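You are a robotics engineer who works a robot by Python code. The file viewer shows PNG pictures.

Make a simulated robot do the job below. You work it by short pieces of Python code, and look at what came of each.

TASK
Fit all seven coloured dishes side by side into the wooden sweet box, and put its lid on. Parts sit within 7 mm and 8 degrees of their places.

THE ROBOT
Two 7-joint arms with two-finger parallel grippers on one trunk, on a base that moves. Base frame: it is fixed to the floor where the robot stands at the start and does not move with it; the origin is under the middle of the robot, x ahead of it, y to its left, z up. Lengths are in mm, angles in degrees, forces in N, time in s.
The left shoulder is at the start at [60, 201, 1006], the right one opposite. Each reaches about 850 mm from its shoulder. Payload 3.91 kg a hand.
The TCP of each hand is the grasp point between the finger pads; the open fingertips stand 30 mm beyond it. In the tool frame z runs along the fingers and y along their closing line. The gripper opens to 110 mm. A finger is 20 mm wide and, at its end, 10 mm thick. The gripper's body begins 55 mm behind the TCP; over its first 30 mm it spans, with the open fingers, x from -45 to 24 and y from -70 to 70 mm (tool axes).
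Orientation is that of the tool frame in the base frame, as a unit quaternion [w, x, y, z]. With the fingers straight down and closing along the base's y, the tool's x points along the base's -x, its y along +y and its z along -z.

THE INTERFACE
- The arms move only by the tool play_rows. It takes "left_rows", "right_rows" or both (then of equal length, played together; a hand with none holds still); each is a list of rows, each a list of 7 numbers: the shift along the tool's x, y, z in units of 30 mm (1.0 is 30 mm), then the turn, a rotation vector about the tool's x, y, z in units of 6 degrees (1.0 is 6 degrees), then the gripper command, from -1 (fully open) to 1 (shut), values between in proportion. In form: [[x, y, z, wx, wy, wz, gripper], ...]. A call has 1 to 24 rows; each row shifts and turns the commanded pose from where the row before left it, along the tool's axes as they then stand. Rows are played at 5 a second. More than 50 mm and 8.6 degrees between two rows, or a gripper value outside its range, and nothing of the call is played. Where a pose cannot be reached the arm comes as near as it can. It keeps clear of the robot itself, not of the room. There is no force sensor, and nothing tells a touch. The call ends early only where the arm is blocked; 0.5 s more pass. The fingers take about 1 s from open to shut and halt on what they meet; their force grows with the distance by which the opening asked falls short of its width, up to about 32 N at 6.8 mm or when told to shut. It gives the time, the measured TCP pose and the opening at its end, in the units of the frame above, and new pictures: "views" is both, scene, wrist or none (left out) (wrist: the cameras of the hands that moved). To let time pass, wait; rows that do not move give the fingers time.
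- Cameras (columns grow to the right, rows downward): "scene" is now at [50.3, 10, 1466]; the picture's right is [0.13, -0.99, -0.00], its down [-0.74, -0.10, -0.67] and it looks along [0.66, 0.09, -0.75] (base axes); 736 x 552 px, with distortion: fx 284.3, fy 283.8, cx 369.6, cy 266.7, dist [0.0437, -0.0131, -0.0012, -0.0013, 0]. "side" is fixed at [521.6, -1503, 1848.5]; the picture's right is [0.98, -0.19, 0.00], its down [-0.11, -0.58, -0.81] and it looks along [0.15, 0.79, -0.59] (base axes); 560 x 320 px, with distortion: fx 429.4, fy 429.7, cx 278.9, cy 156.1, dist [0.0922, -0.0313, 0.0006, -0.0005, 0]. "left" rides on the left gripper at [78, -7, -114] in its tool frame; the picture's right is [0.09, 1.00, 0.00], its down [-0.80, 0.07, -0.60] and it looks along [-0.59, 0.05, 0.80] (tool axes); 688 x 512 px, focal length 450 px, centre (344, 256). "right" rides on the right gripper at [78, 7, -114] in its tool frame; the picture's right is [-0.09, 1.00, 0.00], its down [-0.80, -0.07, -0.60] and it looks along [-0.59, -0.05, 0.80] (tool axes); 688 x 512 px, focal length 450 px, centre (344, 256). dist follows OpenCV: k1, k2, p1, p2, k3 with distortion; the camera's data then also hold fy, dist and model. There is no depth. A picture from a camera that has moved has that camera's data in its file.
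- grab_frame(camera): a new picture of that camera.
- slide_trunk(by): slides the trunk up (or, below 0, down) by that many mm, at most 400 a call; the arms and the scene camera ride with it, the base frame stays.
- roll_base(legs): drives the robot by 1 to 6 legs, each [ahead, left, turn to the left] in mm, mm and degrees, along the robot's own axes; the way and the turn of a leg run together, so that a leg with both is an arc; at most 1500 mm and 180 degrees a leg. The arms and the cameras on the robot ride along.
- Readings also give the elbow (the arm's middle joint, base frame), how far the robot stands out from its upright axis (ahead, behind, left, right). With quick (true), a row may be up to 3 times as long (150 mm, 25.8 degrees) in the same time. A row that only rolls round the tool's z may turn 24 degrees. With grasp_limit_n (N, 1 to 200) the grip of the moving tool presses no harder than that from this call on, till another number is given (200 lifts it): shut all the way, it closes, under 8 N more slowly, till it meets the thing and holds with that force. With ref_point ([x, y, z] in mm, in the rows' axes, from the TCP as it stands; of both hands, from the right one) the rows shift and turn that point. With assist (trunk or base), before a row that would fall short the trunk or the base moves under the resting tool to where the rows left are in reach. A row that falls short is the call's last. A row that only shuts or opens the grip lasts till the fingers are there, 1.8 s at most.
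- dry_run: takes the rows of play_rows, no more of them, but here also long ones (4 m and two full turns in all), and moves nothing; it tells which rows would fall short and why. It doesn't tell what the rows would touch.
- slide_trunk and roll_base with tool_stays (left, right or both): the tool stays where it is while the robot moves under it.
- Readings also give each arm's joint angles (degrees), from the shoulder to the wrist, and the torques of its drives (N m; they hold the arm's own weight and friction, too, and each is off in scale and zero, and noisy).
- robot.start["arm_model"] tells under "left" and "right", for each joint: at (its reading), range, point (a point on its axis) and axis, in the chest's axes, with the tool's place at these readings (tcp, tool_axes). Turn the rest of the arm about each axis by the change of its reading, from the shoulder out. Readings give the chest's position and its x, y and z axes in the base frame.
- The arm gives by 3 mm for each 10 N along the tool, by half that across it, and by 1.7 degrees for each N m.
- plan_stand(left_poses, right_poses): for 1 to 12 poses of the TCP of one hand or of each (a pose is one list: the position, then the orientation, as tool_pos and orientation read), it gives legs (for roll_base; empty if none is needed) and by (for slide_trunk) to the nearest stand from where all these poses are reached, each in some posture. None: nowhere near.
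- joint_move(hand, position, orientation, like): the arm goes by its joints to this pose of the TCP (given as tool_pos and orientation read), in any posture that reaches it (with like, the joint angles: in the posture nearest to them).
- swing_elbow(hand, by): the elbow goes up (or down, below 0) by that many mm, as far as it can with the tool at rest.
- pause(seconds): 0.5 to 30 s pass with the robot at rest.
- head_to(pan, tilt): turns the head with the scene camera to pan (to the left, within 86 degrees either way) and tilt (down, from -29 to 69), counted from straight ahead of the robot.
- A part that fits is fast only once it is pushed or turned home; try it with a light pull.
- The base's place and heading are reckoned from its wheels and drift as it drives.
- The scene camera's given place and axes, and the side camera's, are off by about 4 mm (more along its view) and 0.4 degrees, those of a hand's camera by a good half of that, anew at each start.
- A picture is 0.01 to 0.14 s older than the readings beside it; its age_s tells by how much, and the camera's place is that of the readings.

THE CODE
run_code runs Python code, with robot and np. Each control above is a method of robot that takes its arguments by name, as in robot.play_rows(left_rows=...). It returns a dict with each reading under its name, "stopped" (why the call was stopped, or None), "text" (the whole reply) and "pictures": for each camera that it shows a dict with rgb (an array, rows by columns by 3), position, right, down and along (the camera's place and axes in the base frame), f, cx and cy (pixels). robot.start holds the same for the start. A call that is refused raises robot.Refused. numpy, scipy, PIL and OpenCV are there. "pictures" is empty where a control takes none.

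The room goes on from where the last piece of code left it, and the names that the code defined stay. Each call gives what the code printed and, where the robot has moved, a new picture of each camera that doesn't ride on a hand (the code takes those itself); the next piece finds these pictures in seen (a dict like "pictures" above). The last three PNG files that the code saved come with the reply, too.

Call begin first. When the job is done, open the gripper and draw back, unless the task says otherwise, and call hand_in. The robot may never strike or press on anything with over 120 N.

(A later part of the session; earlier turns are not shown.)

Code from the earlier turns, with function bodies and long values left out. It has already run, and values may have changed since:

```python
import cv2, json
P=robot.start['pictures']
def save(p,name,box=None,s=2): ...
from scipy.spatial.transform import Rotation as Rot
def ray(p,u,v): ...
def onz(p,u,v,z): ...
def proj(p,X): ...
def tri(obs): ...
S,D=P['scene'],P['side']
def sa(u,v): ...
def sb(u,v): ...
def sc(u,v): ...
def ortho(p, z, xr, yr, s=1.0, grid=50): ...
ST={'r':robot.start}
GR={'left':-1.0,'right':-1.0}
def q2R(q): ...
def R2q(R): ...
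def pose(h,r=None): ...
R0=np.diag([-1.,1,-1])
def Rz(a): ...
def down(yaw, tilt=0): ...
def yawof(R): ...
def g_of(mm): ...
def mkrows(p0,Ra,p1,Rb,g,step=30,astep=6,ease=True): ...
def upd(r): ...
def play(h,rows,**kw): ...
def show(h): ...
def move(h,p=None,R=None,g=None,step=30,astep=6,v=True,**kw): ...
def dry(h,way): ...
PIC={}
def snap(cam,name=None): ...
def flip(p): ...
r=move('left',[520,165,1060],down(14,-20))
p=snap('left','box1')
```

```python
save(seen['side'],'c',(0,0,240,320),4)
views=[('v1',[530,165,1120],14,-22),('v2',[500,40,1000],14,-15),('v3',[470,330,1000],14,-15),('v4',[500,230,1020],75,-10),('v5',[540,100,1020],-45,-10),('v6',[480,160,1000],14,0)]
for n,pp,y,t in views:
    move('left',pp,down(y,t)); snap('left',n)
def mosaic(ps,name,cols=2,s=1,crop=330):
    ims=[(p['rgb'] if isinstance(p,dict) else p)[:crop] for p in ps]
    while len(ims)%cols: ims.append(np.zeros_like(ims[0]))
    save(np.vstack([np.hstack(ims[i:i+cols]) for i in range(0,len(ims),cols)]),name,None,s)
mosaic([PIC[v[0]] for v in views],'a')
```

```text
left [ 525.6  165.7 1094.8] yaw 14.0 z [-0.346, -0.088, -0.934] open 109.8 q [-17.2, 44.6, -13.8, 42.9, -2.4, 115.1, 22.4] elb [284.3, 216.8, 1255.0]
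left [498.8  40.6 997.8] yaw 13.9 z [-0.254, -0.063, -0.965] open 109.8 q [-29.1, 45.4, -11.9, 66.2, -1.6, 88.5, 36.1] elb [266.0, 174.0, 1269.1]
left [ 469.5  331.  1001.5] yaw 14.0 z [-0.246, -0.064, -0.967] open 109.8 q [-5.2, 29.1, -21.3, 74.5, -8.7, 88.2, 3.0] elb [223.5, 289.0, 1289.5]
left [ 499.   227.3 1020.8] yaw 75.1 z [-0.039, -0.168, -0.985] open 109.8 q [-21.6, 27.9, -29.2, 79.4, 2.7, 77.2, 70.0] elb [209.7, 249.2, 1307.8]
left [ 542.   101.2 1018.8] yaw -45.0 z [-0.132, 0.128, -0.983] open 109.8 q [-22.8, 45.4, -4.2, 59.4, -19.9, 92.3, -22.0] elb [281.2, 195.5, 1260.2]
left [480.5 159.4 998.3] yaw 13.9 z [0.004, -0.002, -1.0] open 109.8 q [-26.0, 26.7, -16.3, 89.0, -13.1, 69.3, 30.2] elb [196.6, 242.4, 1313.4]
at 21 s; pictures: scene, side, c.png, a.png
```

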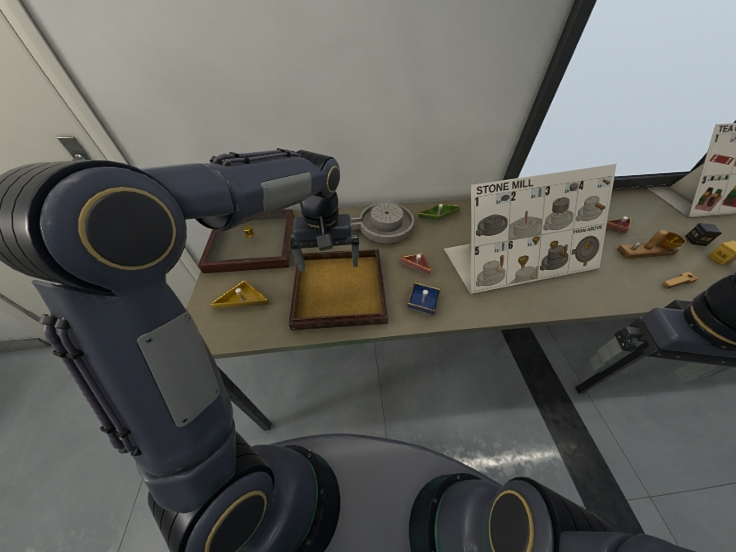

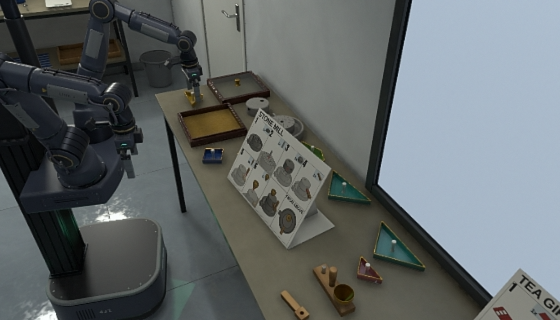

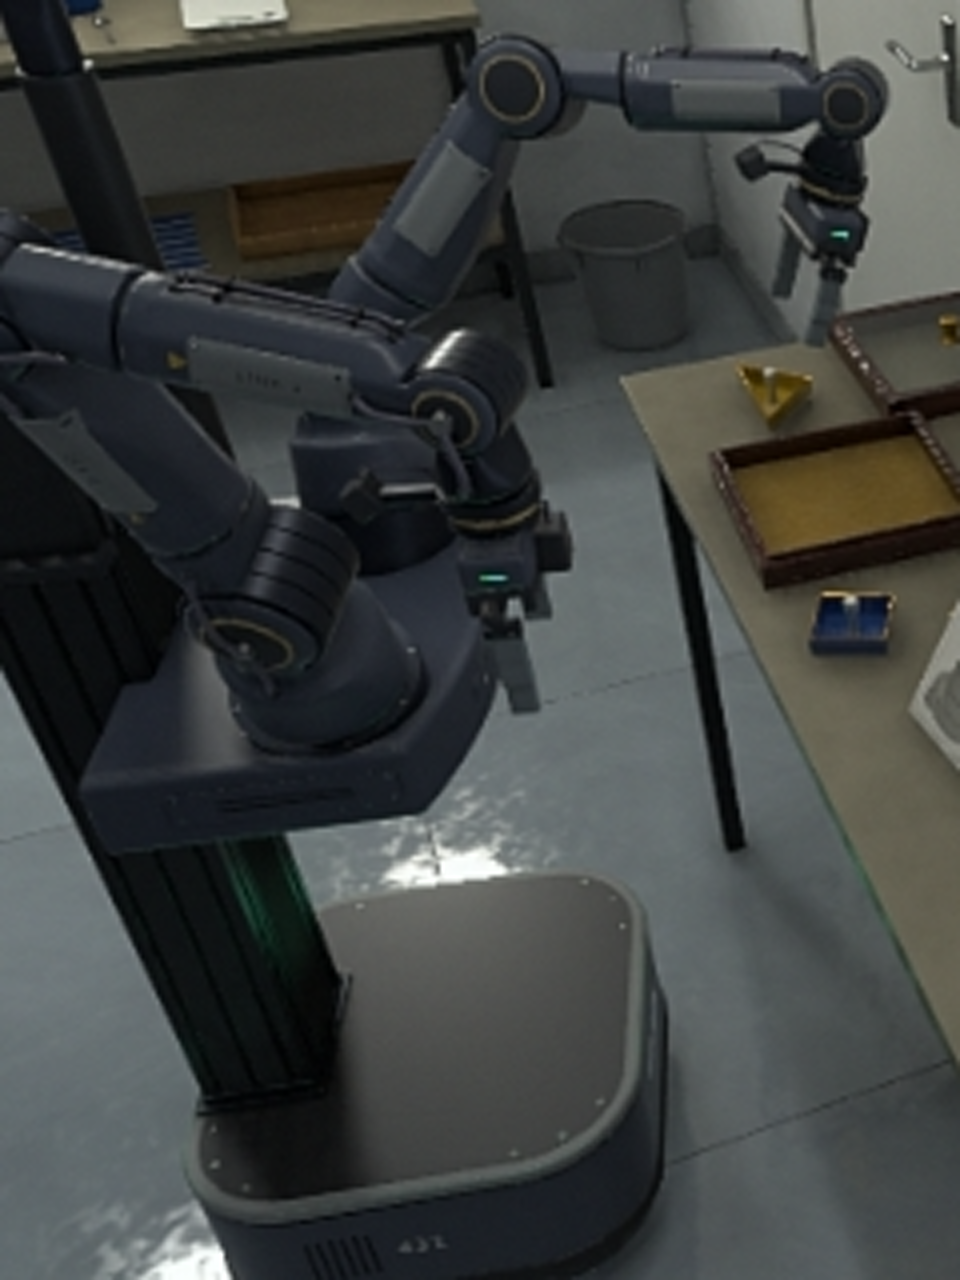

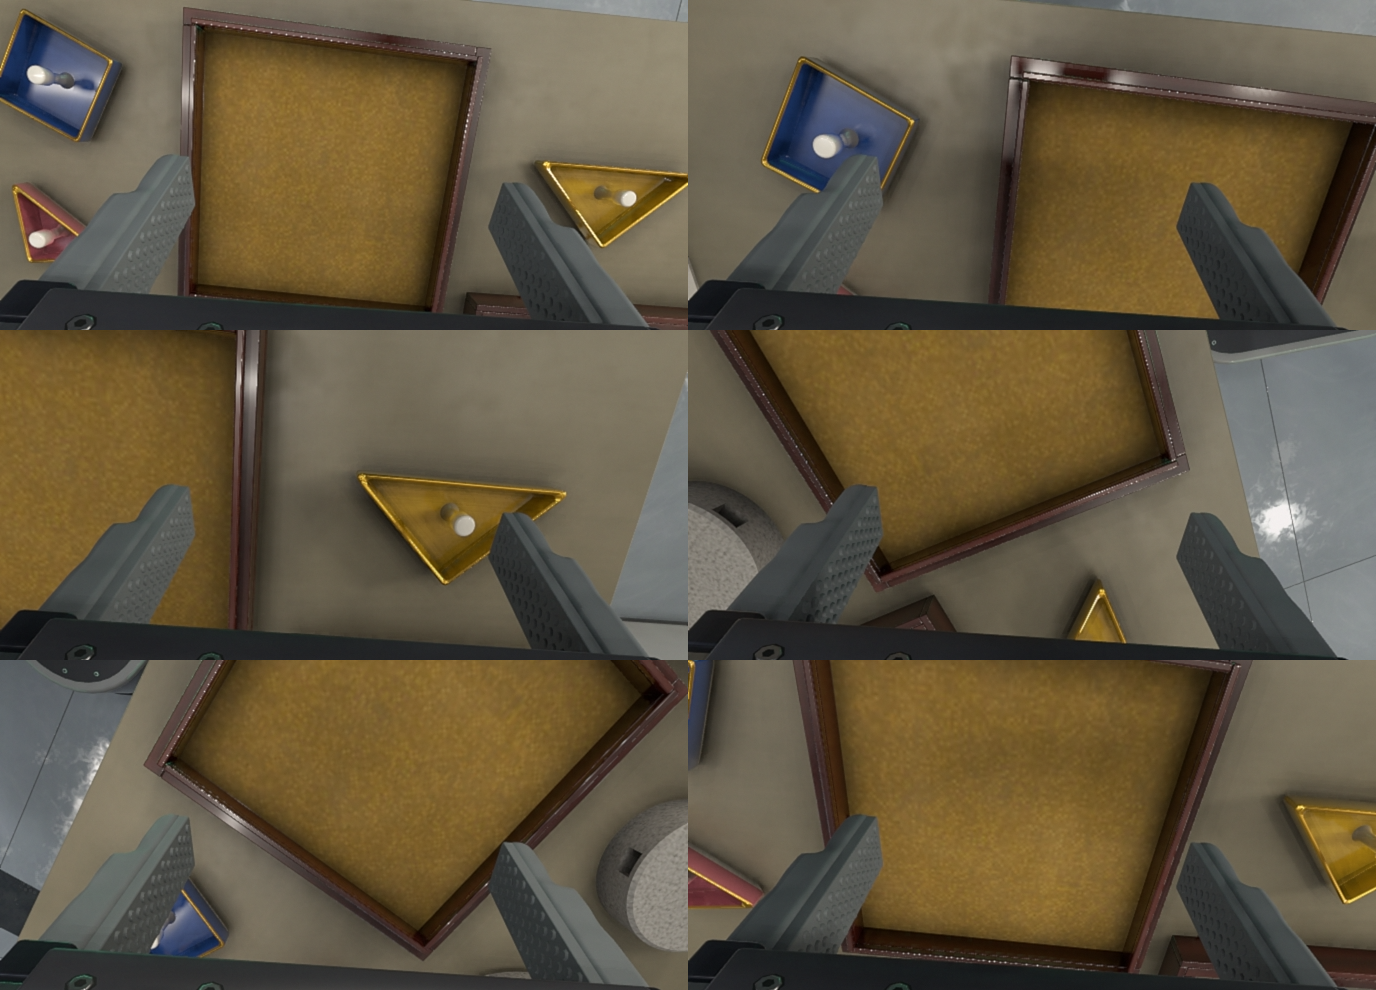

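```python
from scipy.optimize import least_squares
from scipy import ndimage as ndi
CAL={'left':np.zeros(6),'right':np.zeros(6)}
def cam(p,c=None,h=None):
    # corrected camera dict
    if 'tp' not in p: return p
    if c is None: c=CAL[p.get('hand','left')]
    Rc=np.stack([p['right'],p['down'],p['along']],1); U,_,Vt=np.linalg.svd(Rc); Rc=U@Vt
    Rn=Rc@Rot.from_rotvec(np.radians(c[3:6])).as_matrix()
    q=dict(p); q.pop('tp'); q['position']=np.array(p['position'])+Rc@c[:3]; q['right'],q['down'],q['along']=Rn.T
    if len(c)>6: q['f']=p['f']*(1+c[6]/100)
    return q
def snap(camn,name=None):
    r=upd(robot.grab_frame(camera=camn)); p=r['pictures'][camn]
    if camn in('left','right'): p['tp'],p['tR']=pose(camn); p['hand']=camn
    if name: PIC[name]=p
    return p
p=P['left']; p['tp'],p['tR']=pose('left',robot.start); PIC['v0']=p
for n in ['v0','box1','v1','v2','v3','v4','v5','v6']:
    p=PIC[n]; print(n,p['tR'].T@(p['position']-p['tp']),np.round(p['tR'].T@p['along'],4).tolist(),np.round(p['tR'].T@p['right'],4).tolist())
def feltmask(im):
    hsv=cv2.cvtColor(im,cv2.COLOR_RGB2HSV)
    return (hsv[...,0]>13)&(hsv[...,0]<26)&(hsv[...,1]>130)&(hsv[...,2]>70)
def felt_matches(names,zf,xr,yr,s=1.5,half=24,srch=14,stepp=24,hand_c=None):
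    O={}
    for n in names:
        im=ortho(cam(PIC[n]),zf,xr,yr,s,0); m=ndi.binary_erosion(ndi.binary_closing(feltmask(im),iterations=2),iterations=5)
        g=im[...,:2].astype(np.float32).mean(2); g=ndi.gaussian_filter(g,0.9)-ndi.gaussian_filter(g,5)
        O[n]=(g,m)
    M=[]
    H,W=O[names[0]][0].shape
    for i,a in enumerate(names):
        for b in names[i+1:]:
            ga,ma=O[a];gb,mb=O[b]
            for r in range(half+srch,H-half-srch,stepp):
                for c in range(half+srch,W-half-srch,stepp):
                    if not(ma[r-half:r+half,c-half:c+half].all() and mb[r-half:r+half,c-half:c+half].all()):continue
                    res=cv2.matchTemplate(gb[r-half-srch:r+half+srch,c-half-srch:c+half+srch],ga[r-half:r+half,c-half:c+half],cv2.TM_CCOEFF_NORMED)
                    y,x=np.unravel_index(res.argmax(),res.shape)
                    if res[y,x]<0.5 or min(y,x)==0 or max(y,x)==2*srch: continue
                    dy=0.5*(res[y-1,x]-res[y+1,x])/(res[y-1,x]-2*res[y,x]+res[y+1,x]);dx=0.5*(res[y,x-1]-res[y,x+1])/(res[y,x-1]-2*res[y,x]+res[y,x+1])
                    A=[xr[1]-r/s,yr[1]-c/s,zf];B=[xr[1]-(r+y+dy-srch)/s,yr[1]-(c+x+dx-srch)/s,zf]
                    M.append((a,b,proj(cam(PIC[a]),A)[0],proj(cam(PIC[b]),B)[0]))
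    return M
def onzv(p,uv,z):
    uv=np.atleast_2d(uv); r=np.outer((uv[:,0]-p['cx'])/p['f'],p['right'])+np.outer((uv[:,1]-p['cy'])/p['f'],p['down'])+p['along']
    return p['position']+r*((z-p['position'][2])/r[:,2])[:,None]
def solve_cal(M,z0,c0):
    G={}
    for a,b,u,v in M: G.setdefault((a,b),[]).append(np.r_[u,v])
    G={k:np.array(v) for k,v in G.items()}
    def f(x,pr=True):
        out=[(onzv(cam(PIC[a],x[:6]),g[:,:2],x[6])-onzv(cam(PIC[b],x[:6]),g[:,2:],x[6]))[:,:2].ravel() for (a,b),g in G.items()]
        return np.concatenate(out+[x[:3]/2.5,x[3:6]/0.3]) if pr else out
    s=least_squares(f,np.r_[c0,z0],loss='soft_l1',f_scale=0.5)
    for k,o in zip(G,f(s.x,False)): print(k,len(o)//2,np.round(np.median(o.reshape(-1,2),0),2).tolist(),end='; ')
    print('\nrms',np.sqrt(np.mean(s.fun**2)),np.round(s.x,2).tolist()); return s.x
names=['v0','box1','v1','v2','v3','v4','v5','v6']
M=felt_matches(names,817,(400,700),(20,310)); print(len(M))
x=solve_cal(M,817,np.zeros(6))
```

```text
v0 [  77.8   -6.8 -113.9] [-0.594, 0.0519, 0.8028] [0.0877, 0.9961, 0.0005]
box1 [  77.8   -6.4 -113.4] [-0.5922, 0.0513, 0.8041] [0.0881, 0.9961, 0.0013]
v1 [  78.2   -7.4 -114. ] [-0.5919, 0.0535, 0.8042] [0.088, 0.9961, -0.0014]
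v2 [  78.    -7.  -111.9] [-0.594, 0.0537, 0.8026] [0.0897, 0.996, -0.0003]
v3 [  78.6   -6.5 -112.3] [-0.5927, 0.0526, 0.8038] [0.0877, 0.9961, -0.0005]
v4 [  76.6   -5.7 -111.7] [-0.5918, 0.0544, 0.8042] [0.0876, 0.9961, -0.003]
v5 [  77.6   -7.3 -112. ] [-0.5922, 0.0533, 0.804] [0.0864, 0.9962, -0.0024]
v6 [  78.6   -5.3 -113.7] [-0.5915, 0.0521, 0.8046] [0.0909, 0.9959, 0.0024]
1256
('v0', 'box1') 75 [-0.02, -0.4]; ('v0', 'v1') 77 [0.67, 0.47]; ('v0', 'v2') 12 [-0.11, 0.26]; ('v0', 'v3') 23 [0.32, -0.37]; ('v0', 'v4') 47 [0.56, -0.04]; ('v0', 'v5') 35 [0.4, -0.08]; ('v0', 'v6') 75 [0.59, 0.12]; ('box1', 'v1') 111 [0.71, 0.88]; ('box1', 'v2') 37 [-0.21, 0.7]; ('box1', 'v3') 28 [0.2, 0.07]; ('box1', 'v4') 46 [0.61, 0.42]; ('box1', 'v5') 66 [0.57, 0.23]; ('box1', 'v6') 98 [0.58, 0.49]; ('v1', 'v2') 38 [-0.92, -0.31]; ('v1', 'v3') 28 [-0.58, -0.79]; ('v1', 'v4') 47 [-0.07, -0.35]; ('v1', 'v5') 71 [-0.1, -0.74]; ('v1', 'v6') 101 [-0.12, -0.39]; ('v2', 'v3') 7 [0.79, -0.75]; ('v2', 'v4') 3 [0.68, 0.33]; ('v2', 'v5') 31 [0.81, -0.44]; ('v2', 'v6') 29 [0.64, -0.12]; ('v3', 'v4') 11 [0.38, 0.08]; ('v3', 'v5') 7 [-0.09, 0.61]; ('v3', 'v6') 28 [0.2, 0.62]; ('v4', 'v5') 18 [-0.18, -0.09]; ('v4', 'v6') 46 [0.06, 0.11]; ('v5', 'v6') 61 [0.03, 0.25]; 
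rms 0.5087191559804 [-4.51, 2.31, -5.55, 0.26, 0.56, -0.04, 815.05]
at 21 s; pictures: none, as the robot has not moved
```

```python
for i in range(3):
    r=robot.grab_frame(camera='left'); p=r['pictures']['left']
    if i==0: print(r['text'], list(r.keys()))
    print(r.get('left_tool_pos'),r.get('left_orientation'),p['position'],np.round(p['along'],4).tolist())
r=upd(robot.pause(seconds=0.5)); print(r['left_tool_pos'],r['left_orientation'])
p=snap('left'); print(p['position'],np.round(p['along'],4).tolist(),p['tR'].T@(p['position']-p['tp']))
im=p['rgb'].copy(); o=ST['r']['left_opening']/2
big=cv2.resize(im,None,fx=6,fy=6,interpolation=cv2.INTER_CUBIC)
for c,col in((np.zeros(6),(255,0,0)),(x[:6],(0,255,0))):
  for sy in(-1,1):
    for sx in(-10,10):
        uv=proj(cam(p,c),p['tp']+p['tR']@[sx,sy*o,30])[0]; cv2.circle(big,tuple(int(a) for a in (uv+.5)*6),3,col,-1)
save(np.hstack([big[140*6:260*6,120*6:220*6],big[160*6:280*6,470*6:570*6]]),'a',None,1)
```

```text
taken ['stopped', 'text', 'taken', 'pictures']
None None [ 405.   135.6 1111.7] [0.5651, 0.1914, -0.8025]
None None [ 405.   135.6 1111.7] [0.5651, 0.1914, -0.8025]
None None [ 405.   135.6 1111.7] [0.5651, 0.1914, -0.8025]
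[480.7, 159.5, 998.3] [0.002, -0.121, 0.993, -0.001]
[ 405.2  135.7 1111.6] [0.565, 0.1909, -0.8027] [  78.6   -5.3 -113.6]
at 21 s; pictures: scene, side, a.png
```

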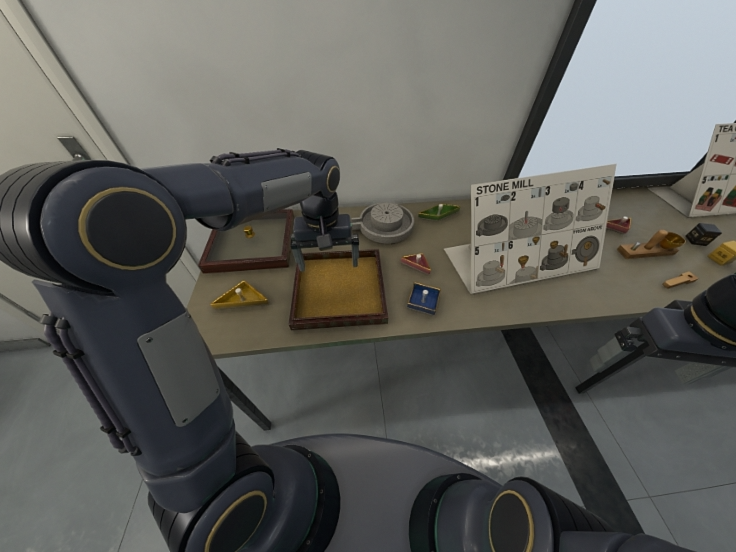

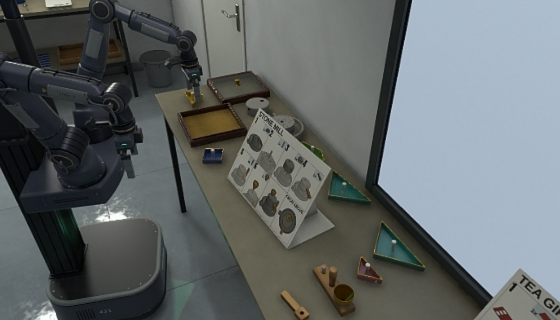

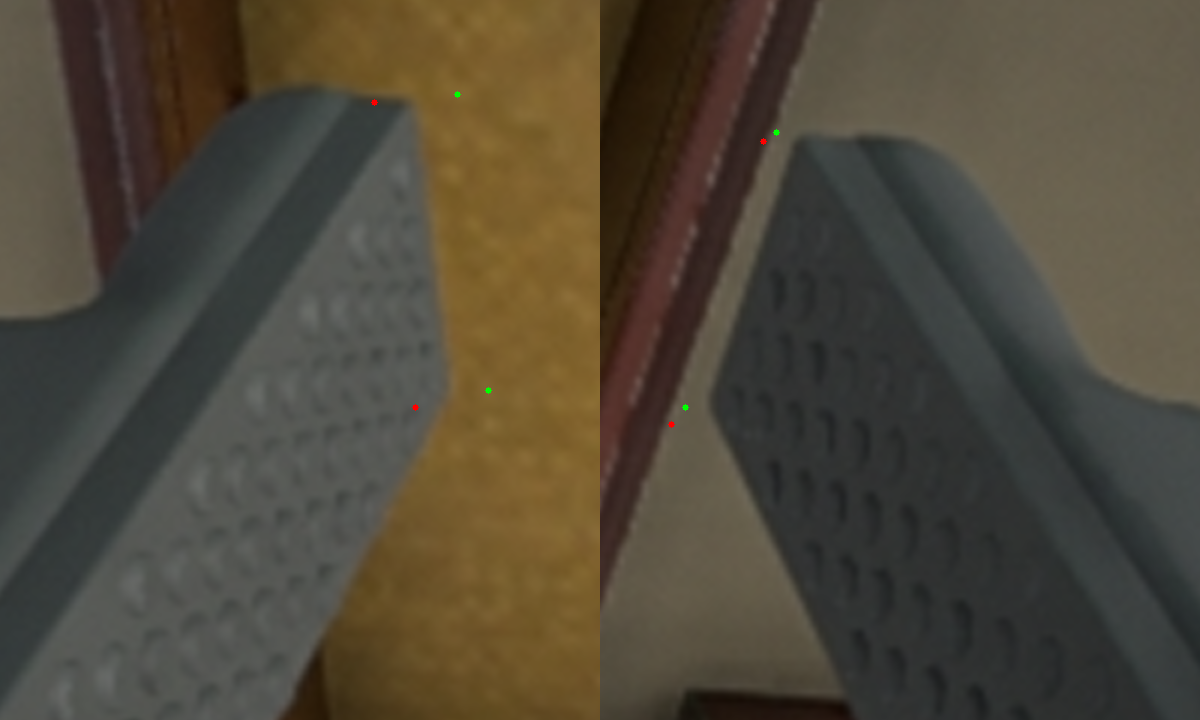

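```python
def nomcam(h):
    s=1 if h=='left' else -1
    r=np.array([0.0877*s,0.9961,0]);a=np.array([-0.5925,0.0520*s,0.804]);a/=np.linalg.norm(a);r-=a*(r@a);r/=np.linalg.norm(r)
    return np.array([78,-6.9*s,-113.8]),np.stack([r,np.cross(a,r),a],1)
def toolcam(h,c=None):
    t,Rc=nomcam(h); return cam({'position':t,'right':Rc[:,0],'down':Rc[:,1],'along':Rc[:,2],'f':449.8,'cx':344.,'cy':256.,'tp':0,'hand':h},c)
TIPS={'left':[((188.3,156.3),(194.5,205.7),-1),((503.2,182.5),(488.2,226.8),1)]}
def blend(p,w):
    t,Rc=nomcam(p.get('hand','left')); q=dict(p)
    Ra=np.stack([p['right'],p['down'],p['along']],1); Rb=p['tR']@Rc
    d=Rot.from_matrix(Ra.T@Rb).as_rotvec(); Rn=Ra@Rot.from_rotvec(d*w).as_matrix()
    q['position']=(1-w)*p['position']+w*(p['tp']+p['tR']@t); q['right'],q['down'],q['along']=Rn.T; return q
def solve_cal(M,z0,h,w=0,tipw=1.0,verbose=False):
    G={}
    for a,b,u,v in M: G.setdefault((a,b),[]).append(np.r_[u,v])
    G={k:np.array(v) for k,v in G.items()}
    B={n:blend(PIC[n],w) for k in G for n in k}
    def f(x,pr=True):
        out=[(onzv(cam(B[a],x[:6]),g[:,:2],x[6])-onzv(cam(B[b],x[:6]),g[:,2:],x[6]))[:,:2].ravel()/np.sqrt(len(g)+5) for (a,b),g in G.items()]
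        tc=toolcam(h,x[:6]); tp=[]
        for u1,u2,sy in TIPS[h]:
            tp+=list(proj(tc,[x[7],sy*55,x[8]])[0]-u1)+list(proj(tc,[-x[7],sy*55,x[8]])[0]-u2)
        return np.concatenate(out+[x[:3]/2.5*.5,x[3:6]/0.3*.5,np.array(tp)*tipw*0.5,[(x[8]-30)*.5]]) if pr else (out,tp)
    s=least_squares(f,np.r_[np.zeros(6),z0,10,30])
    out,tp=f(s.x,False)
    print('w',w,'rms',np.sqrt(np.mean([np.sum(o**2)/2 for o in out])).round(2),'tips',np.round(tp,1),np.round(s.x,2).tolist()); return s.x
for w in(0,0.25,0.5,0.75,1): x=solve_cal(M,815,'left',w)
```

```text
w 0 rms 0.55 tips [ 2.8  0.3  2.3 -0.3 -1.1  0.5 -1.1  1.6] [-1.09, 2.67, -3.9, 0.41, 0.07, -0.2, 814.21, 9.67, 27.34]
w 0.25 rms 0.45 tips [ 2.5  0.5  2.  -0.2 -1.4  0.5 -1.4  1.6] [-0.93, 1.94, -3.47, 0.28, 0.05, -0.17, 813.86, 9.68, 27.9]
w 0.5 rms 0.4 tips [ 2.1  0.7  1.7  0.  -1.6  0.5 -1.6  1.5] [-0.77, 1.2, -3.04, 0.15, 0.02, -0.14, 813.51, 9.7, 28.46]
w 0.75 rms 0.42 tips [ 1.7  0.9  1.4  0.2 -1.9  0.4 -1.9  1.5] [-0.61, 0.47, -2.61, 0.03, -0.0, -0.11, 813.16, 9.71, 29.02]
w 1 rms 0.51 tips [ 1.3  1.1  1.2  0.4 -2.1  0.4 -2.1  1.5] [-0.45, -0.27, -2.19, -0.1, -0.02, -0.08, 812.82, 9.72, 29.58]
at 21 s; pictures: none, as the robot has not moved
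```

```python
x=solve_cal(M,815,'left',0.5); CAL['left']=x[:6]
def C(n):
    p=PIC[n] if isinstance(n,str) else n
    return cam(blend(p,0.5)) if 'tp' in p else p
def crops(items,name,half=30,s=6,cols=4):
    ims=[]
    for n,u,v in items:
        p=PIC[n] if isinstance(n,str) else n
        im=cv2.copyMakeBorder(np.ascontiguousarray(p['rgb']),100,100,100,100,cv2.BORDER_CONSTANT)
        u=int(round(u));v=int(round(v))
        c=cv2.resize(im[v+100-half:v+100+half,u+100-half:u+100+half],None,fx=s,fy=s,interpolation=cv2.INTER_CUBIC)
        c=np.clip((c/255.)**0.7*255,0,255).astype(np.uint8)
        for k in range(-half,half):
            if (u+k)%10==0: X=int((k+half+.5)*s); cv2.line(c,(X,0),(X,6),(0,255,255),1); cv2.putText(c,str(u+k),(X-12,18),0,0.35,(0,255,255),1)
            if (v+k)%10==0: X=int((k+half+.5)*s); cv2.line(c,(0,X),(6,X),(0,255,255),1); cv2.putText(c,str(v+k),(8,X+4),0,0.35,(0,255,255),1)
        c[-1]=255;c[:,-1]=255; ims.append(c)
    while len(ims)%cols: ims.append(np.zeros_like(ims[0]))
    save(np.vstack([np.hstack(ims[i:i+cols]) for i in range(0,len(ims),cols)]),name,None,1)
crops([('v1',195,22),('v1',478,57),('v0',35,78),('v0',360,30),('v2',335,72),('v4',487,128),('v4',195,245),('v5',165,102),('v5',425,280),('v6',168,280),('v0',378,285),('v6',440,295)],'a')
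```

```text
w 0.5 rms 0.4 tips [ 2.1  0.7  1.7  0.  -1.6  0.5 -1.6  1.5] [-0.77, 1.2, -3.04, 0.15, 0.02, -0.14, 813.51, 9.7, 28.46]
at 21 s; pictures: a.png
```

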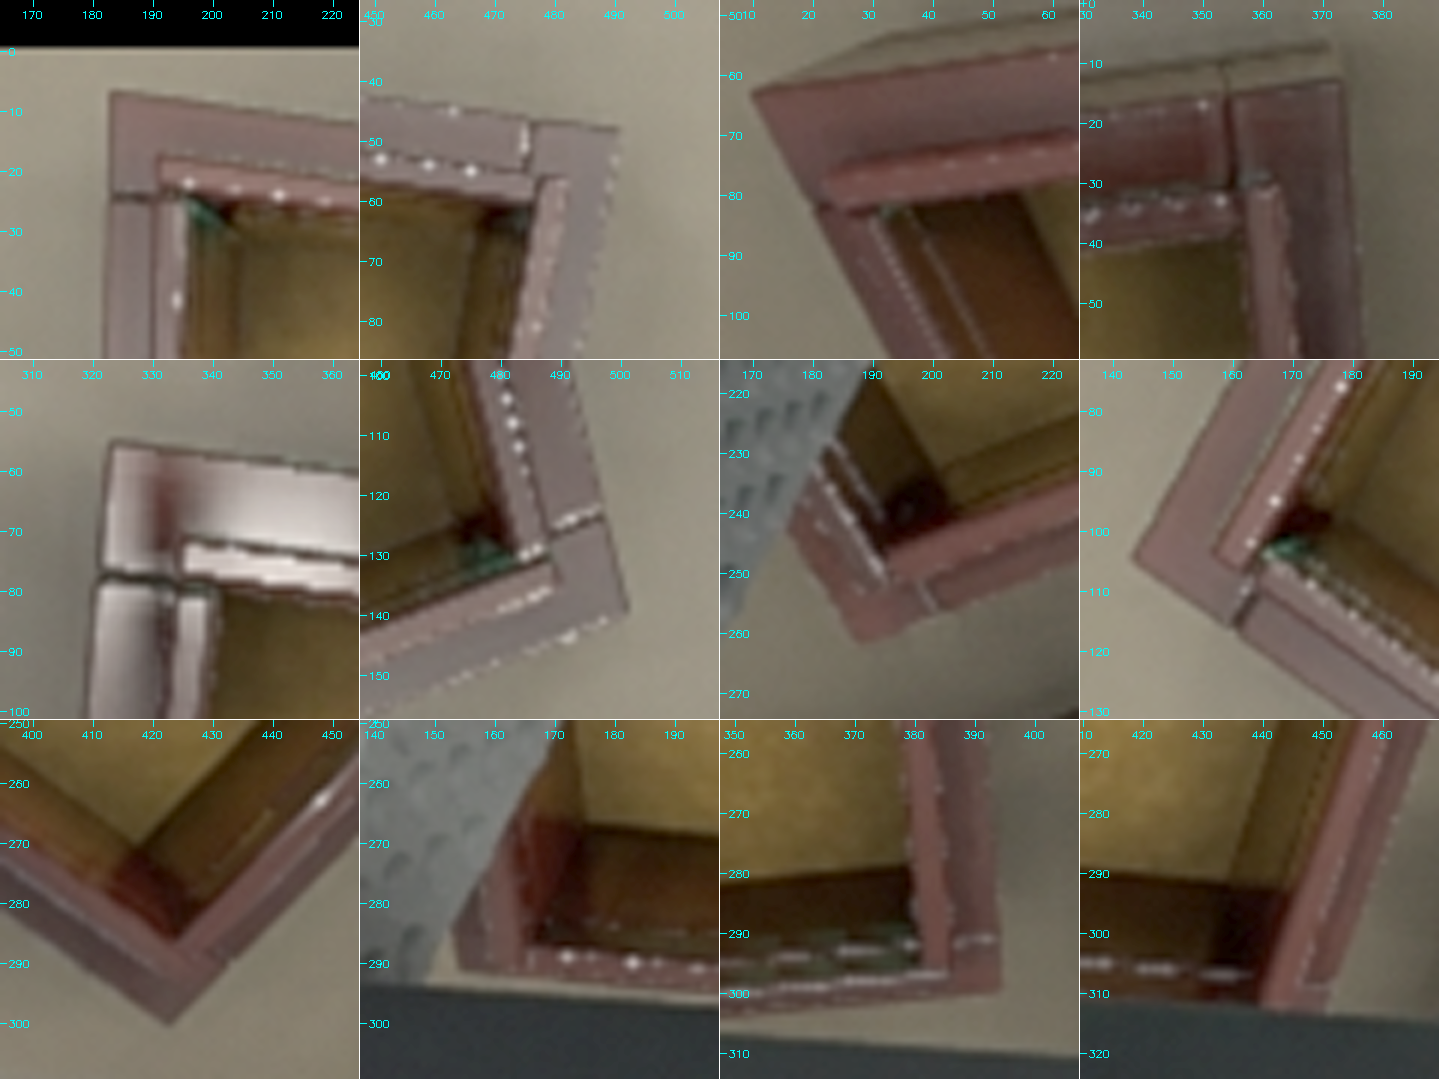

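```python
def T(*a): 
    X,e=tri([(C(n),u,v) for n,u,v in a]); print(X,np.array(e).tolist()); return X
print('outer FR'); oFR=T(('v1',182.7,6.5),('v0',9.5,62.5),('v2',323,54.7),('v5',143,104.3))
print('outer FL'); oFL=T(('v1',490.7,47.7),('v0',372.7,12.7),('v4',501.3,139.7))
print('outer BL'); oBL=T(('v4',188,261.8),('v0',394.5,299.5))
print('outer BR'); oBR=T(('v5',422.7,300.5),('v6',154,291))
print('lip in FR'); T(('v1',196,24.5),('v5',164.5,102.5),('v2',341,80.5),('v0',29,82))
print('lip in FL'); T(('v1',476.3,61),('v4',483,132),('v0',356.5,38.5))
print('lip in BL'); T(('v4',192.7,246.5),('v0',381,295))
print('lip in BR'); T(('v5',423.5,286),('v6',166.5,287.5))
print('lip out FR'); T(('v1',191,17.7),('v5',156.7,103.5),('v2',335,71.7),('v0',21.5,76.5))
print('floor BR'); T(('v5',417,270.5),('v6',174.5,267))
print('floor BL'); print(onz(C('v6'),434,291.5,813.5),onz(C('v4'),201.5,233,813.5))
print('foot FL', T(('v0',371,6.5),('v0',371,6.5)) if 0 else [onz(C('v0'),371,6.5,z) for z in (805,808,811)])
for a,b in((oFR,oFL),(oFL,oBL),(oBL,oBR),(oBR,oFR)): d=b-a; print(np.linalg.norm(d),np.degrees(np.arctan2(d[1],d[0])))
print('knobs')
T(('v1',36,74),('v2',136,146)); T(('v1',629,199),('v3',465,196),('v0',576,150),('box1',648,208))
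```

```text
outer FR
[444.2  11.4 834. ] [[1.1, 0.8], [-0.7, 0.1], [-0.4, -0.6], [-0.2, 0.2]]
outer FL
[391.4 255.  834.8] [[0.7, 0.7], [-0.8, -0.5], [0.1, -0.3]]
outer BL
[635.  308.3 833.8] [[0.1, -0.4], [0.2, 0.2]]
outer BR
[688.3  64.3 833.6] [[-0.1, 0.1], [0.2, 0.0]]
lip in FR
[454.   26.2 842.1] [[0.3, 0.1], [0.3, 0.3], [-0.0, -1.3], [0.1, 0.6]]
lip in FL
[406.  245.9 842.2] [[0.7, 0.3], [-0.4, 0.0], [-0.9, -0.6]]
lip in BL
[623.8 293.1 841.6] [[0.1, -0.5], [0.3, 0.3]]
lip in BR
[672.8  74.9 842. ] [[0.4, -0.3], [-0.5, -0.1]]
lip out FR
[450.8  21.4 841. ] [[0.6, 0.7], [-0.1, 0.1], [-0.1, -0.8], [-0.4, 0.2]]
floor BR
[671.3  74.1 817.7] [[-0.0, 0.0], [0.0, 0.0]]
floor BL
[626.7 293.4 813.5] [625.4 294.4 813.5]
foot FL [array([391.9, 255.8, 805. ]), array([391.5, 255.7, 808. ]), array([391.1, 255.5, 811. ])]
249.24366245472214 102.24601833279182
249.41203971366025 12.352162840726539
249.780119185505 -77.67751700149138
249.74319755794457 -167.77130338575256
knobs
[529.4 -78.2 852.2] [[0.1, -0.1], [-0.1, 0.1]]
[466.1 416.3 846.1] [[-0.5, 0.0], [-0.3, -0.8], [0.9, 0.3], [-0.1, 0.2]]
at 21 s; pictures: none, as the robot has not moved
```

```python
crops([('v3',363,147),('v3',562,164),('v3',445,250),('v3',463,192),('v0',473,123),('v0',668,97),('v0',559,194),('v0',570,143),('v1',538,163),('v1',603,244),('v1',620,197),('box1',638,205)],'a',30,6)
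crops([('v1',24,12),('v1',112,58),('v1',78,138),('v1',45,76),('v2',114,60),('v2',225,121),('v2',76,163),('v2',143,143),('box1',88,60),('box1',52,145),('box1',20,76),('v5',222,285)],'b',30,6)
```

```text
at 21 s; pictures: a.png, b.png
```

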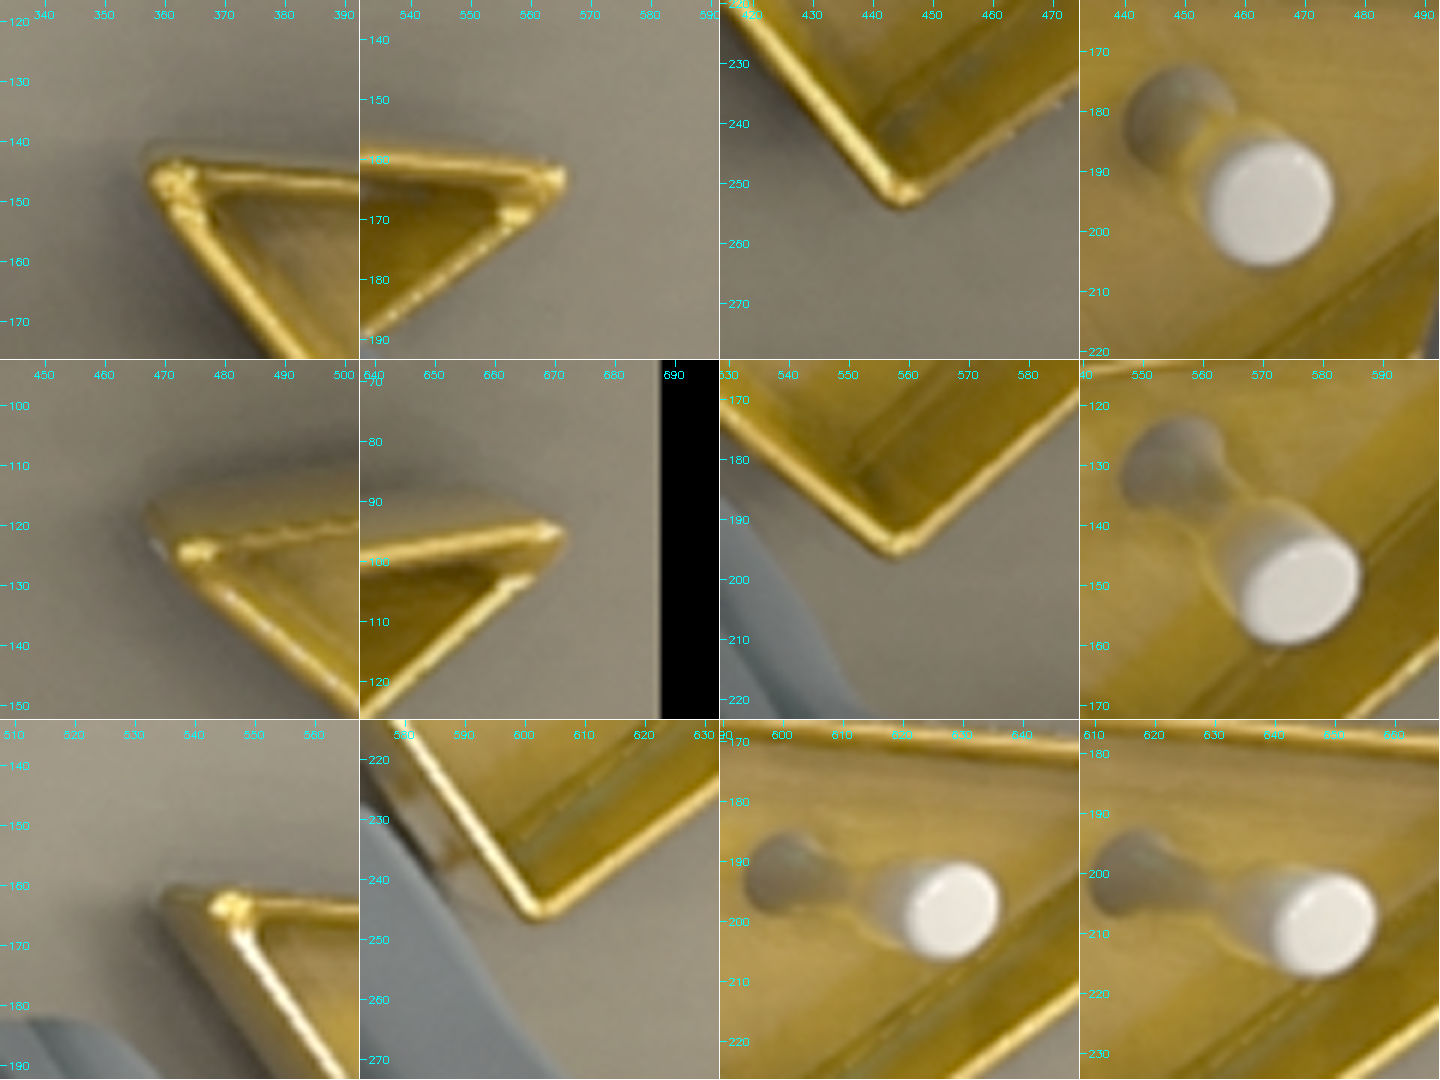

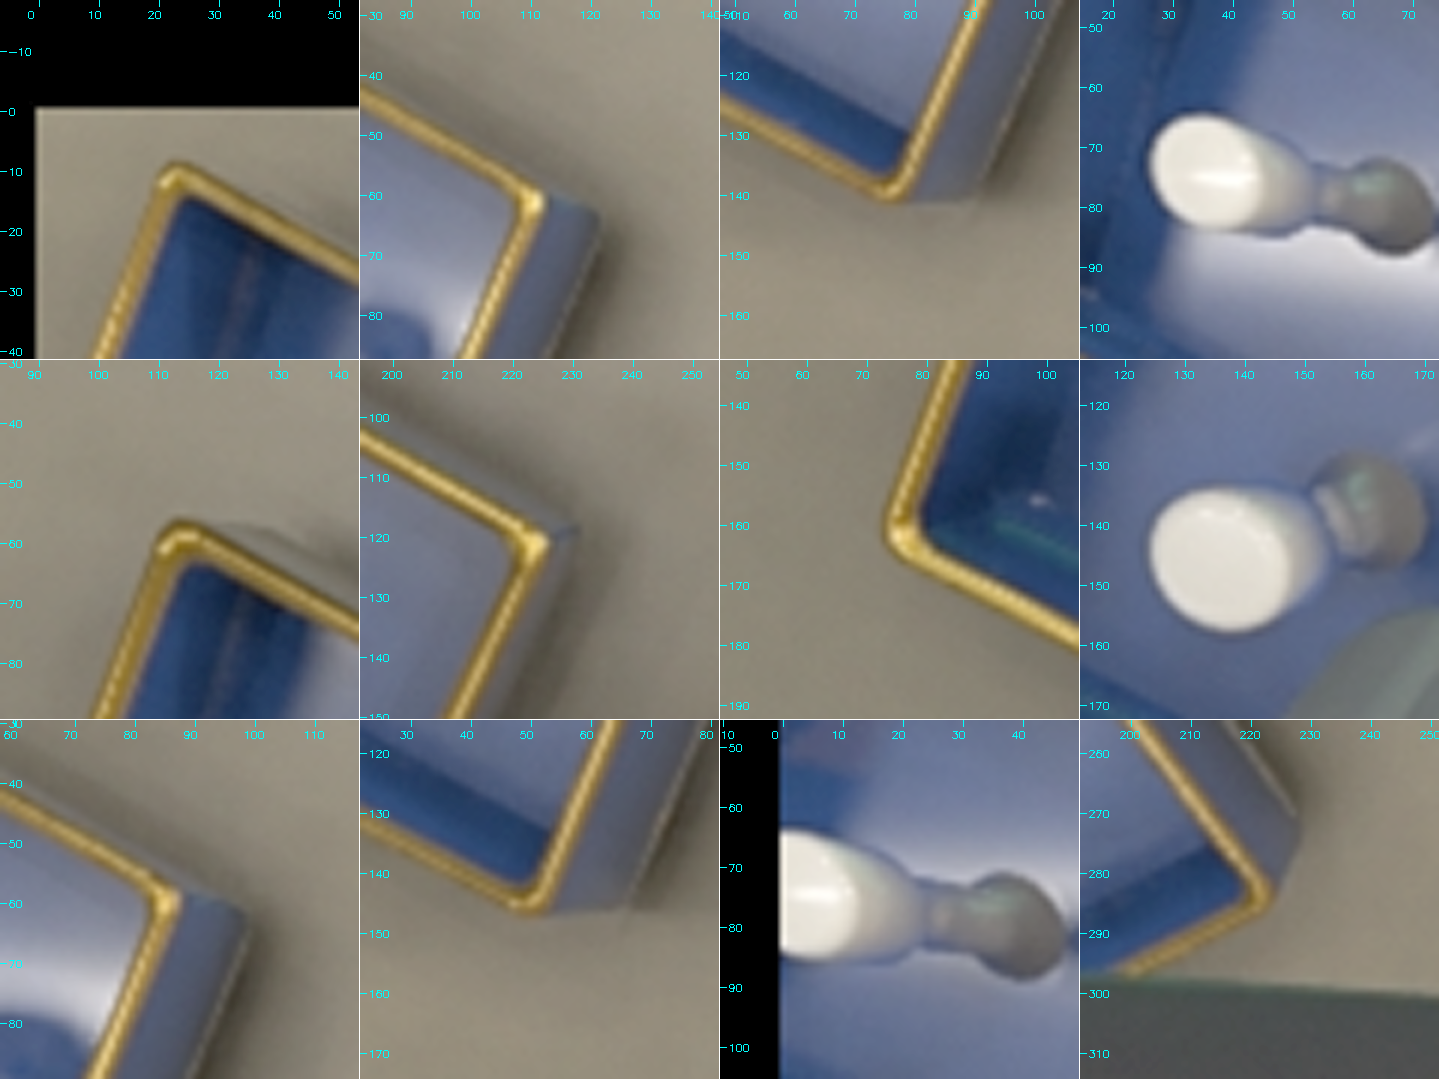

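```python
print('yellow')
y1=T(('v3',361,146.5),('v0',475,124.5),('v1',546,164.5)); y2=T(('v3',563,163),('v0',669,95.5)); y3=T(('v3',445,251),('v0',558,193.5),('v1',602.5,244))
yk=T(('v3',464.3,195.3),('v0',576.3,150.7),('v1',628.2,198.3),('box1',648.3,208.3))
yb=T(('v3',449,181),('v0',555,130.5),('v1',600,192),('box1',617,200))
print(np.linalg.norm(y1-y2),np.linalg.norm(y1-y3),np.linalg.norm(y3-y2),(y1+y2+y3)/3)
print('blue')
b1=T(('v1',23,11),('v2',113.5,59.5)); b2=T(('v1',109.5,61),('v2',223,121),('box1',85,60)); b3=T(('v1',76,139),('box1',50,144.5)); b4=onz(C('v2'),76,162.5,b2[2])
bk=T(('v1',35.5,74),('v2',136.5,145.7))
b3=onz(C('v1'),76,139,b2[2])
print([np.linalg.norm(a-b) for a,b in((b1,b2),(b2,b3),(b3,b4),(b4,b1))],(b1+b2+b3+b4)/4)
print('blue foot',T(('v1',121,64),('v2',231,119),('box1',99,63)))
print('knob dia',np.linalg.norm(onz(C('v3'),454,195.3,yk[2])-onz(C('v3'),474.7,195.3,yk[2])))
```

```text
yellow
[460.8 343.2 825.6] [[0.1, -0.1], [0.1, 0.2], [-0.2, -0.1]]
[426.5 478.2 826.3] [[-0.2, 0.0], [0.2, -0.1]]
[510.9 426.2 828.1] [[-0.3, -0.7], [0.0, -0.1], [0.3, 0.6]]
[466.  415.5 847.2] [[-0.3, -0.2], [0.2, -0.0], [0.4, 0.5], [-0.3, -0.3]]
[465.9 415.  806.2] [[-0.4, 0.3], [-0.1, -0.3], [0.9, 0.4], [-0.6, -0.4]]
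139.2361430104921 96.94743402205712 99.19908915456666 [466.1 415.9 826.7]
blue
[ 487.9 -106.3  833.2] [[0.1, -0.1], [-0.1, 0.1]]
[502.4 -37.3 828.2] [[1.2, 0.6], [-0.4, 0.3], [-1.0, -0.9]]
[576.  -60.5 812.4] [[0.5, 0.6], [-0.5, -0.6]]
[529.2 -78.  852.9] [[0.5, -0.3], [-0.5, 0.4]]
[np.float64(70.6389617760301), np.float64(72.058710918694), np.float64(70.42018839164707), np.float64(72.83387079265303)] [530.5 -79.7 829.5]
[501.9 -35.9 810.3] [[1.2, 0.7], [-0.2, 0.0], [-1.2, -0.8]]
blue foot [501.9 -35.9 810.3]
knob dia 13.627004651825704
at 21 s; pictures: none, as the robot has not moved
```

```python
L=224.
def inset(V,d):
    V=np.array(V,float);n=len(V);out=[]
    for i in range(n):
        a,b,c=V[i-1],V[i],V[(i+1)%n]
        e1=(b-a)/np.linalg.norm(b-a);e2=(c-b)/np.linalg.norm(c-b)
        n1=np.array([-e1[1],e1[0]]);n2=np.array([-e2[1],e2[0]])
        out.append(b+d*(n1+n2)/(1+n1@n2))
    return np.array(out)
def triV(h): return np.array([[h/3,0],[-h/6,h/2],[-h/6,-h/2]])   # apex along +x, ccw
s_=L/4/np.sqrt(2)
SH={'L':triV(L),'M':triV(L/np.sqrt(2)),'S':triV(L/2),'Q':np.array([[s_,s_],[-s_,s_],[-s_,-s_],[s_,-s_]]),
    'P':np.array([[-.375,.125],[-.125,-.125],[.375,-.125],[.125,.125]])*L}
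def R2(a): a=np.radians(a); return np.array([[np.cos(a),-np.sin(a)],[np.sin(a),np.cos(a)]])
lay0={'L1':('L',(.5,1/6),90),'L2':('L',(1/6,.5),0),'M':('M',(5/6,5/6),45),'Q':('Q',(.75,.5),45),'S1':('S',(11/12,.25),180),'S2':('S',(.5,2/3),-90),'P':('P',(.375,.875),0)}
LAY={k:(s,R2(90)@(np.array(c)-.5)*221.5,a+90) for k,(s,c,a) in lay0.items()}
BOX=np.array([539.7,159.8,12.3]); ZT=807.5; ZF=813.5
def target(k): s,c,a=LAY[k]; return np.r_[BOX[:2]+R2(BOX[2])@c,a+BOX[2]]
def poly(s,q,z,d=4.0):
    V=inset(SH[s],d)@R2(q[2]).T+q[:2]; return np.c_[V,np.full(len(V),z)]
def sq(q,w,z):
    V=np.array([[1,1],[-1,1],[-1,-1],[1,-1]])*w/2@R2(q[2]).T+q[:2]; return np.c_[V,np.full(4,z)]
def big(p,s=2,crop=320):
    return cv2.resize(np.ascontiguousarray(p['rgb'][:crop]),None,fx=s,fy=s,interpolation=cv2.INTER_CUBIC)
def draw(im,p,X,col,s=2,closed=True):
    X=np.array(X,float); Y=np.vstack([X,X[:1]]) if closed else X
    Y=np.vstack([np.linspace(a,b,8) for a,b in zip(Y[:-1],Y[1:])])
    uv=((proj(p,Y)+.5)*s-.5)*16
    cv2.polylines(im,[np.clip(uv,-1e6,1e6).astype(np.int32)],False,col,1,cv2.LINE_AA,4)
def goldf(im,mode):
    f=im.astype(np.float32)
    if mode=='lum': return f[...,0]+f[...,1]-1.0*f[...,2]
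    return np.minimum(f[...,0],f[...,1]*1.15)-f[...,2]
def bodymask(p,uv):
    h=p.get('hand','left')
    if h not in('left',) : return uv[:,1]<285
    return uv[:,1]<283+uv[:,0]*0.063
def rimpts(p,s,q,z,d,rng,mode,thr=10):
    F=goldf(p['rgb'],mode); V=poly(s,q,z,d); out=[]
    ts=np.arange(-rng-3,rng+3.01,0.2)
    ker=np.where(np.abs(np.arange(-15,16)*0.2)<=1.25,1.,0); ker2=1-ker; ker=ker/ker.sum()
    kl=ker2.copy();kl[15:]=0;kl/=kl.sum();kr=kl[::-1]
    for i in range(len(V)):
        a,b=V[i],V[(i+1)%len(V)];l=np.linalg.norm(b-a);e=(b-a)/l;n=np.array([e[1],-e[0],0])
        for t in np.arange(8,l-8,2.5):
            c=a+e*t; prof=0; ok=True
            for dt in(-1,0,1):
                uv=proj(p,c+e*dt+np.outer(ts,n))
                if uv.min()<1 or uv[:,0].max()>686 or not bodymask(p,uv).all(): ok=False;break
                prof=prof+ndi.map_coordinates(F,[uv[:,1],uv[:,0]],order=1)/3
            if not ok: continue
            m=np.correlate(prof,ker,'valid'); sc_=m-np.maximum(np.correlate(prof,kl,'valid'),np.correlate(prof,kr,'valid'))
            sym=m-0.5*(np.correlate(prof,kl,'valid')+np.correlate(prof,kr,'valid'))
            j=np.argmax(np.where(sc_>thr*0.3,sym,-1e9))
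            if sym[j]>thr and sc_[j]>thr*0.3 and 0<j<len(m)-1: out.append((i,proj(p,c+n*ts[j+15])[0]))
    return out
def fitrim(ps,s,q,z,d=4.0,free='',rngs=(6,3,2),mode='gold',thr=10,v=True):
    q=np.array(q,float); x=np.r_[q,z,d,0,0]; x0=x.copy()
    idx=[0,1,2]+([3] if 'z' in free else [])+([4] if 'd' in free else [])
    for rng in rngs:
        obs=[(p,rimpts(p,s,x[:3],x[3],x[4],rng,mode,thr)) for p in ps]; obs=[(p,np.array([o[0] for o in O]),np.array([o[1] for o in O])) for p,O in obs if len(O)]
        def f(y):
            xx=x.copy();xx[idx]=y; V=poly(s,xx[:3],xx[3],xx[4])[:,:2]; E=np.roll(V,-1,0)-V;E/=np.linalg.norm(E,axis=1)[:,None];N=np.c_[E[:,1],-E[:,0]]
            return np.concatenate([((onzv(p,uv,xx[3])[:,:2]-V[i])*N[i]).sum(1) for p,i,uv in obs])
        r=least_squares(f,x[idx],loss='cauchy',f_scale=0.4); x[idx]=r.x
    I=np.concatenate([o[1] for o in obs]); good=np.abs(r.fun)<1
    if v: print(s,'fit',np.round(x[:5],2).tolist(),'n/edge',np.bincount(I[good],minlength=len(SH[s])).tolist(),'of',len(I),'rms %.2f'%np.sqrt(np.mean(r.fun[good]**2)))
    return x[:5]
fy=fitrim([C(n) for n in('v0','v1','v3','box1','v6','v4')],'M',[465.3,415.7,14],827.5,free='zd',mode='lum')
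fb=fitrim([C(n) for n in('v1','v2','v5','box1')],'Q',[530.5,-79.7,78],828,free='zd')
ims=[]
for n in('v1','v3'):
    p=C(n);im=big(p)
    draw(im,p,poly('M',fy,fy[3],fy[4]),(255,0,255));draw(im,p,poly('Q',fb,fb[3],fb[4]),(255,0,255))
    draw(im,p,sq(BOX,249.5,834),(0,255,255));draw(im,p,sq(BOX,224,842),(0,255,255))
    for k in LAY: draw(im,p,poly(LAY[k][0],target(k),ZF+20,2.6),(255,255,255))
    ims.append(im)
save(np.vstack(ims),'a',None,1)
```

```text
M fit [465.69, 415.83, 14.1, 827.41, 2.74] n/edge [114, 228, 180] of 522 rms 0.37
Q fit [530.5, -79.79, 78.74, 828.52, 2.71] n/edge [70, 24, 51, 85] of 244 rms 0.35
at 21 s; pictures: a.png
```

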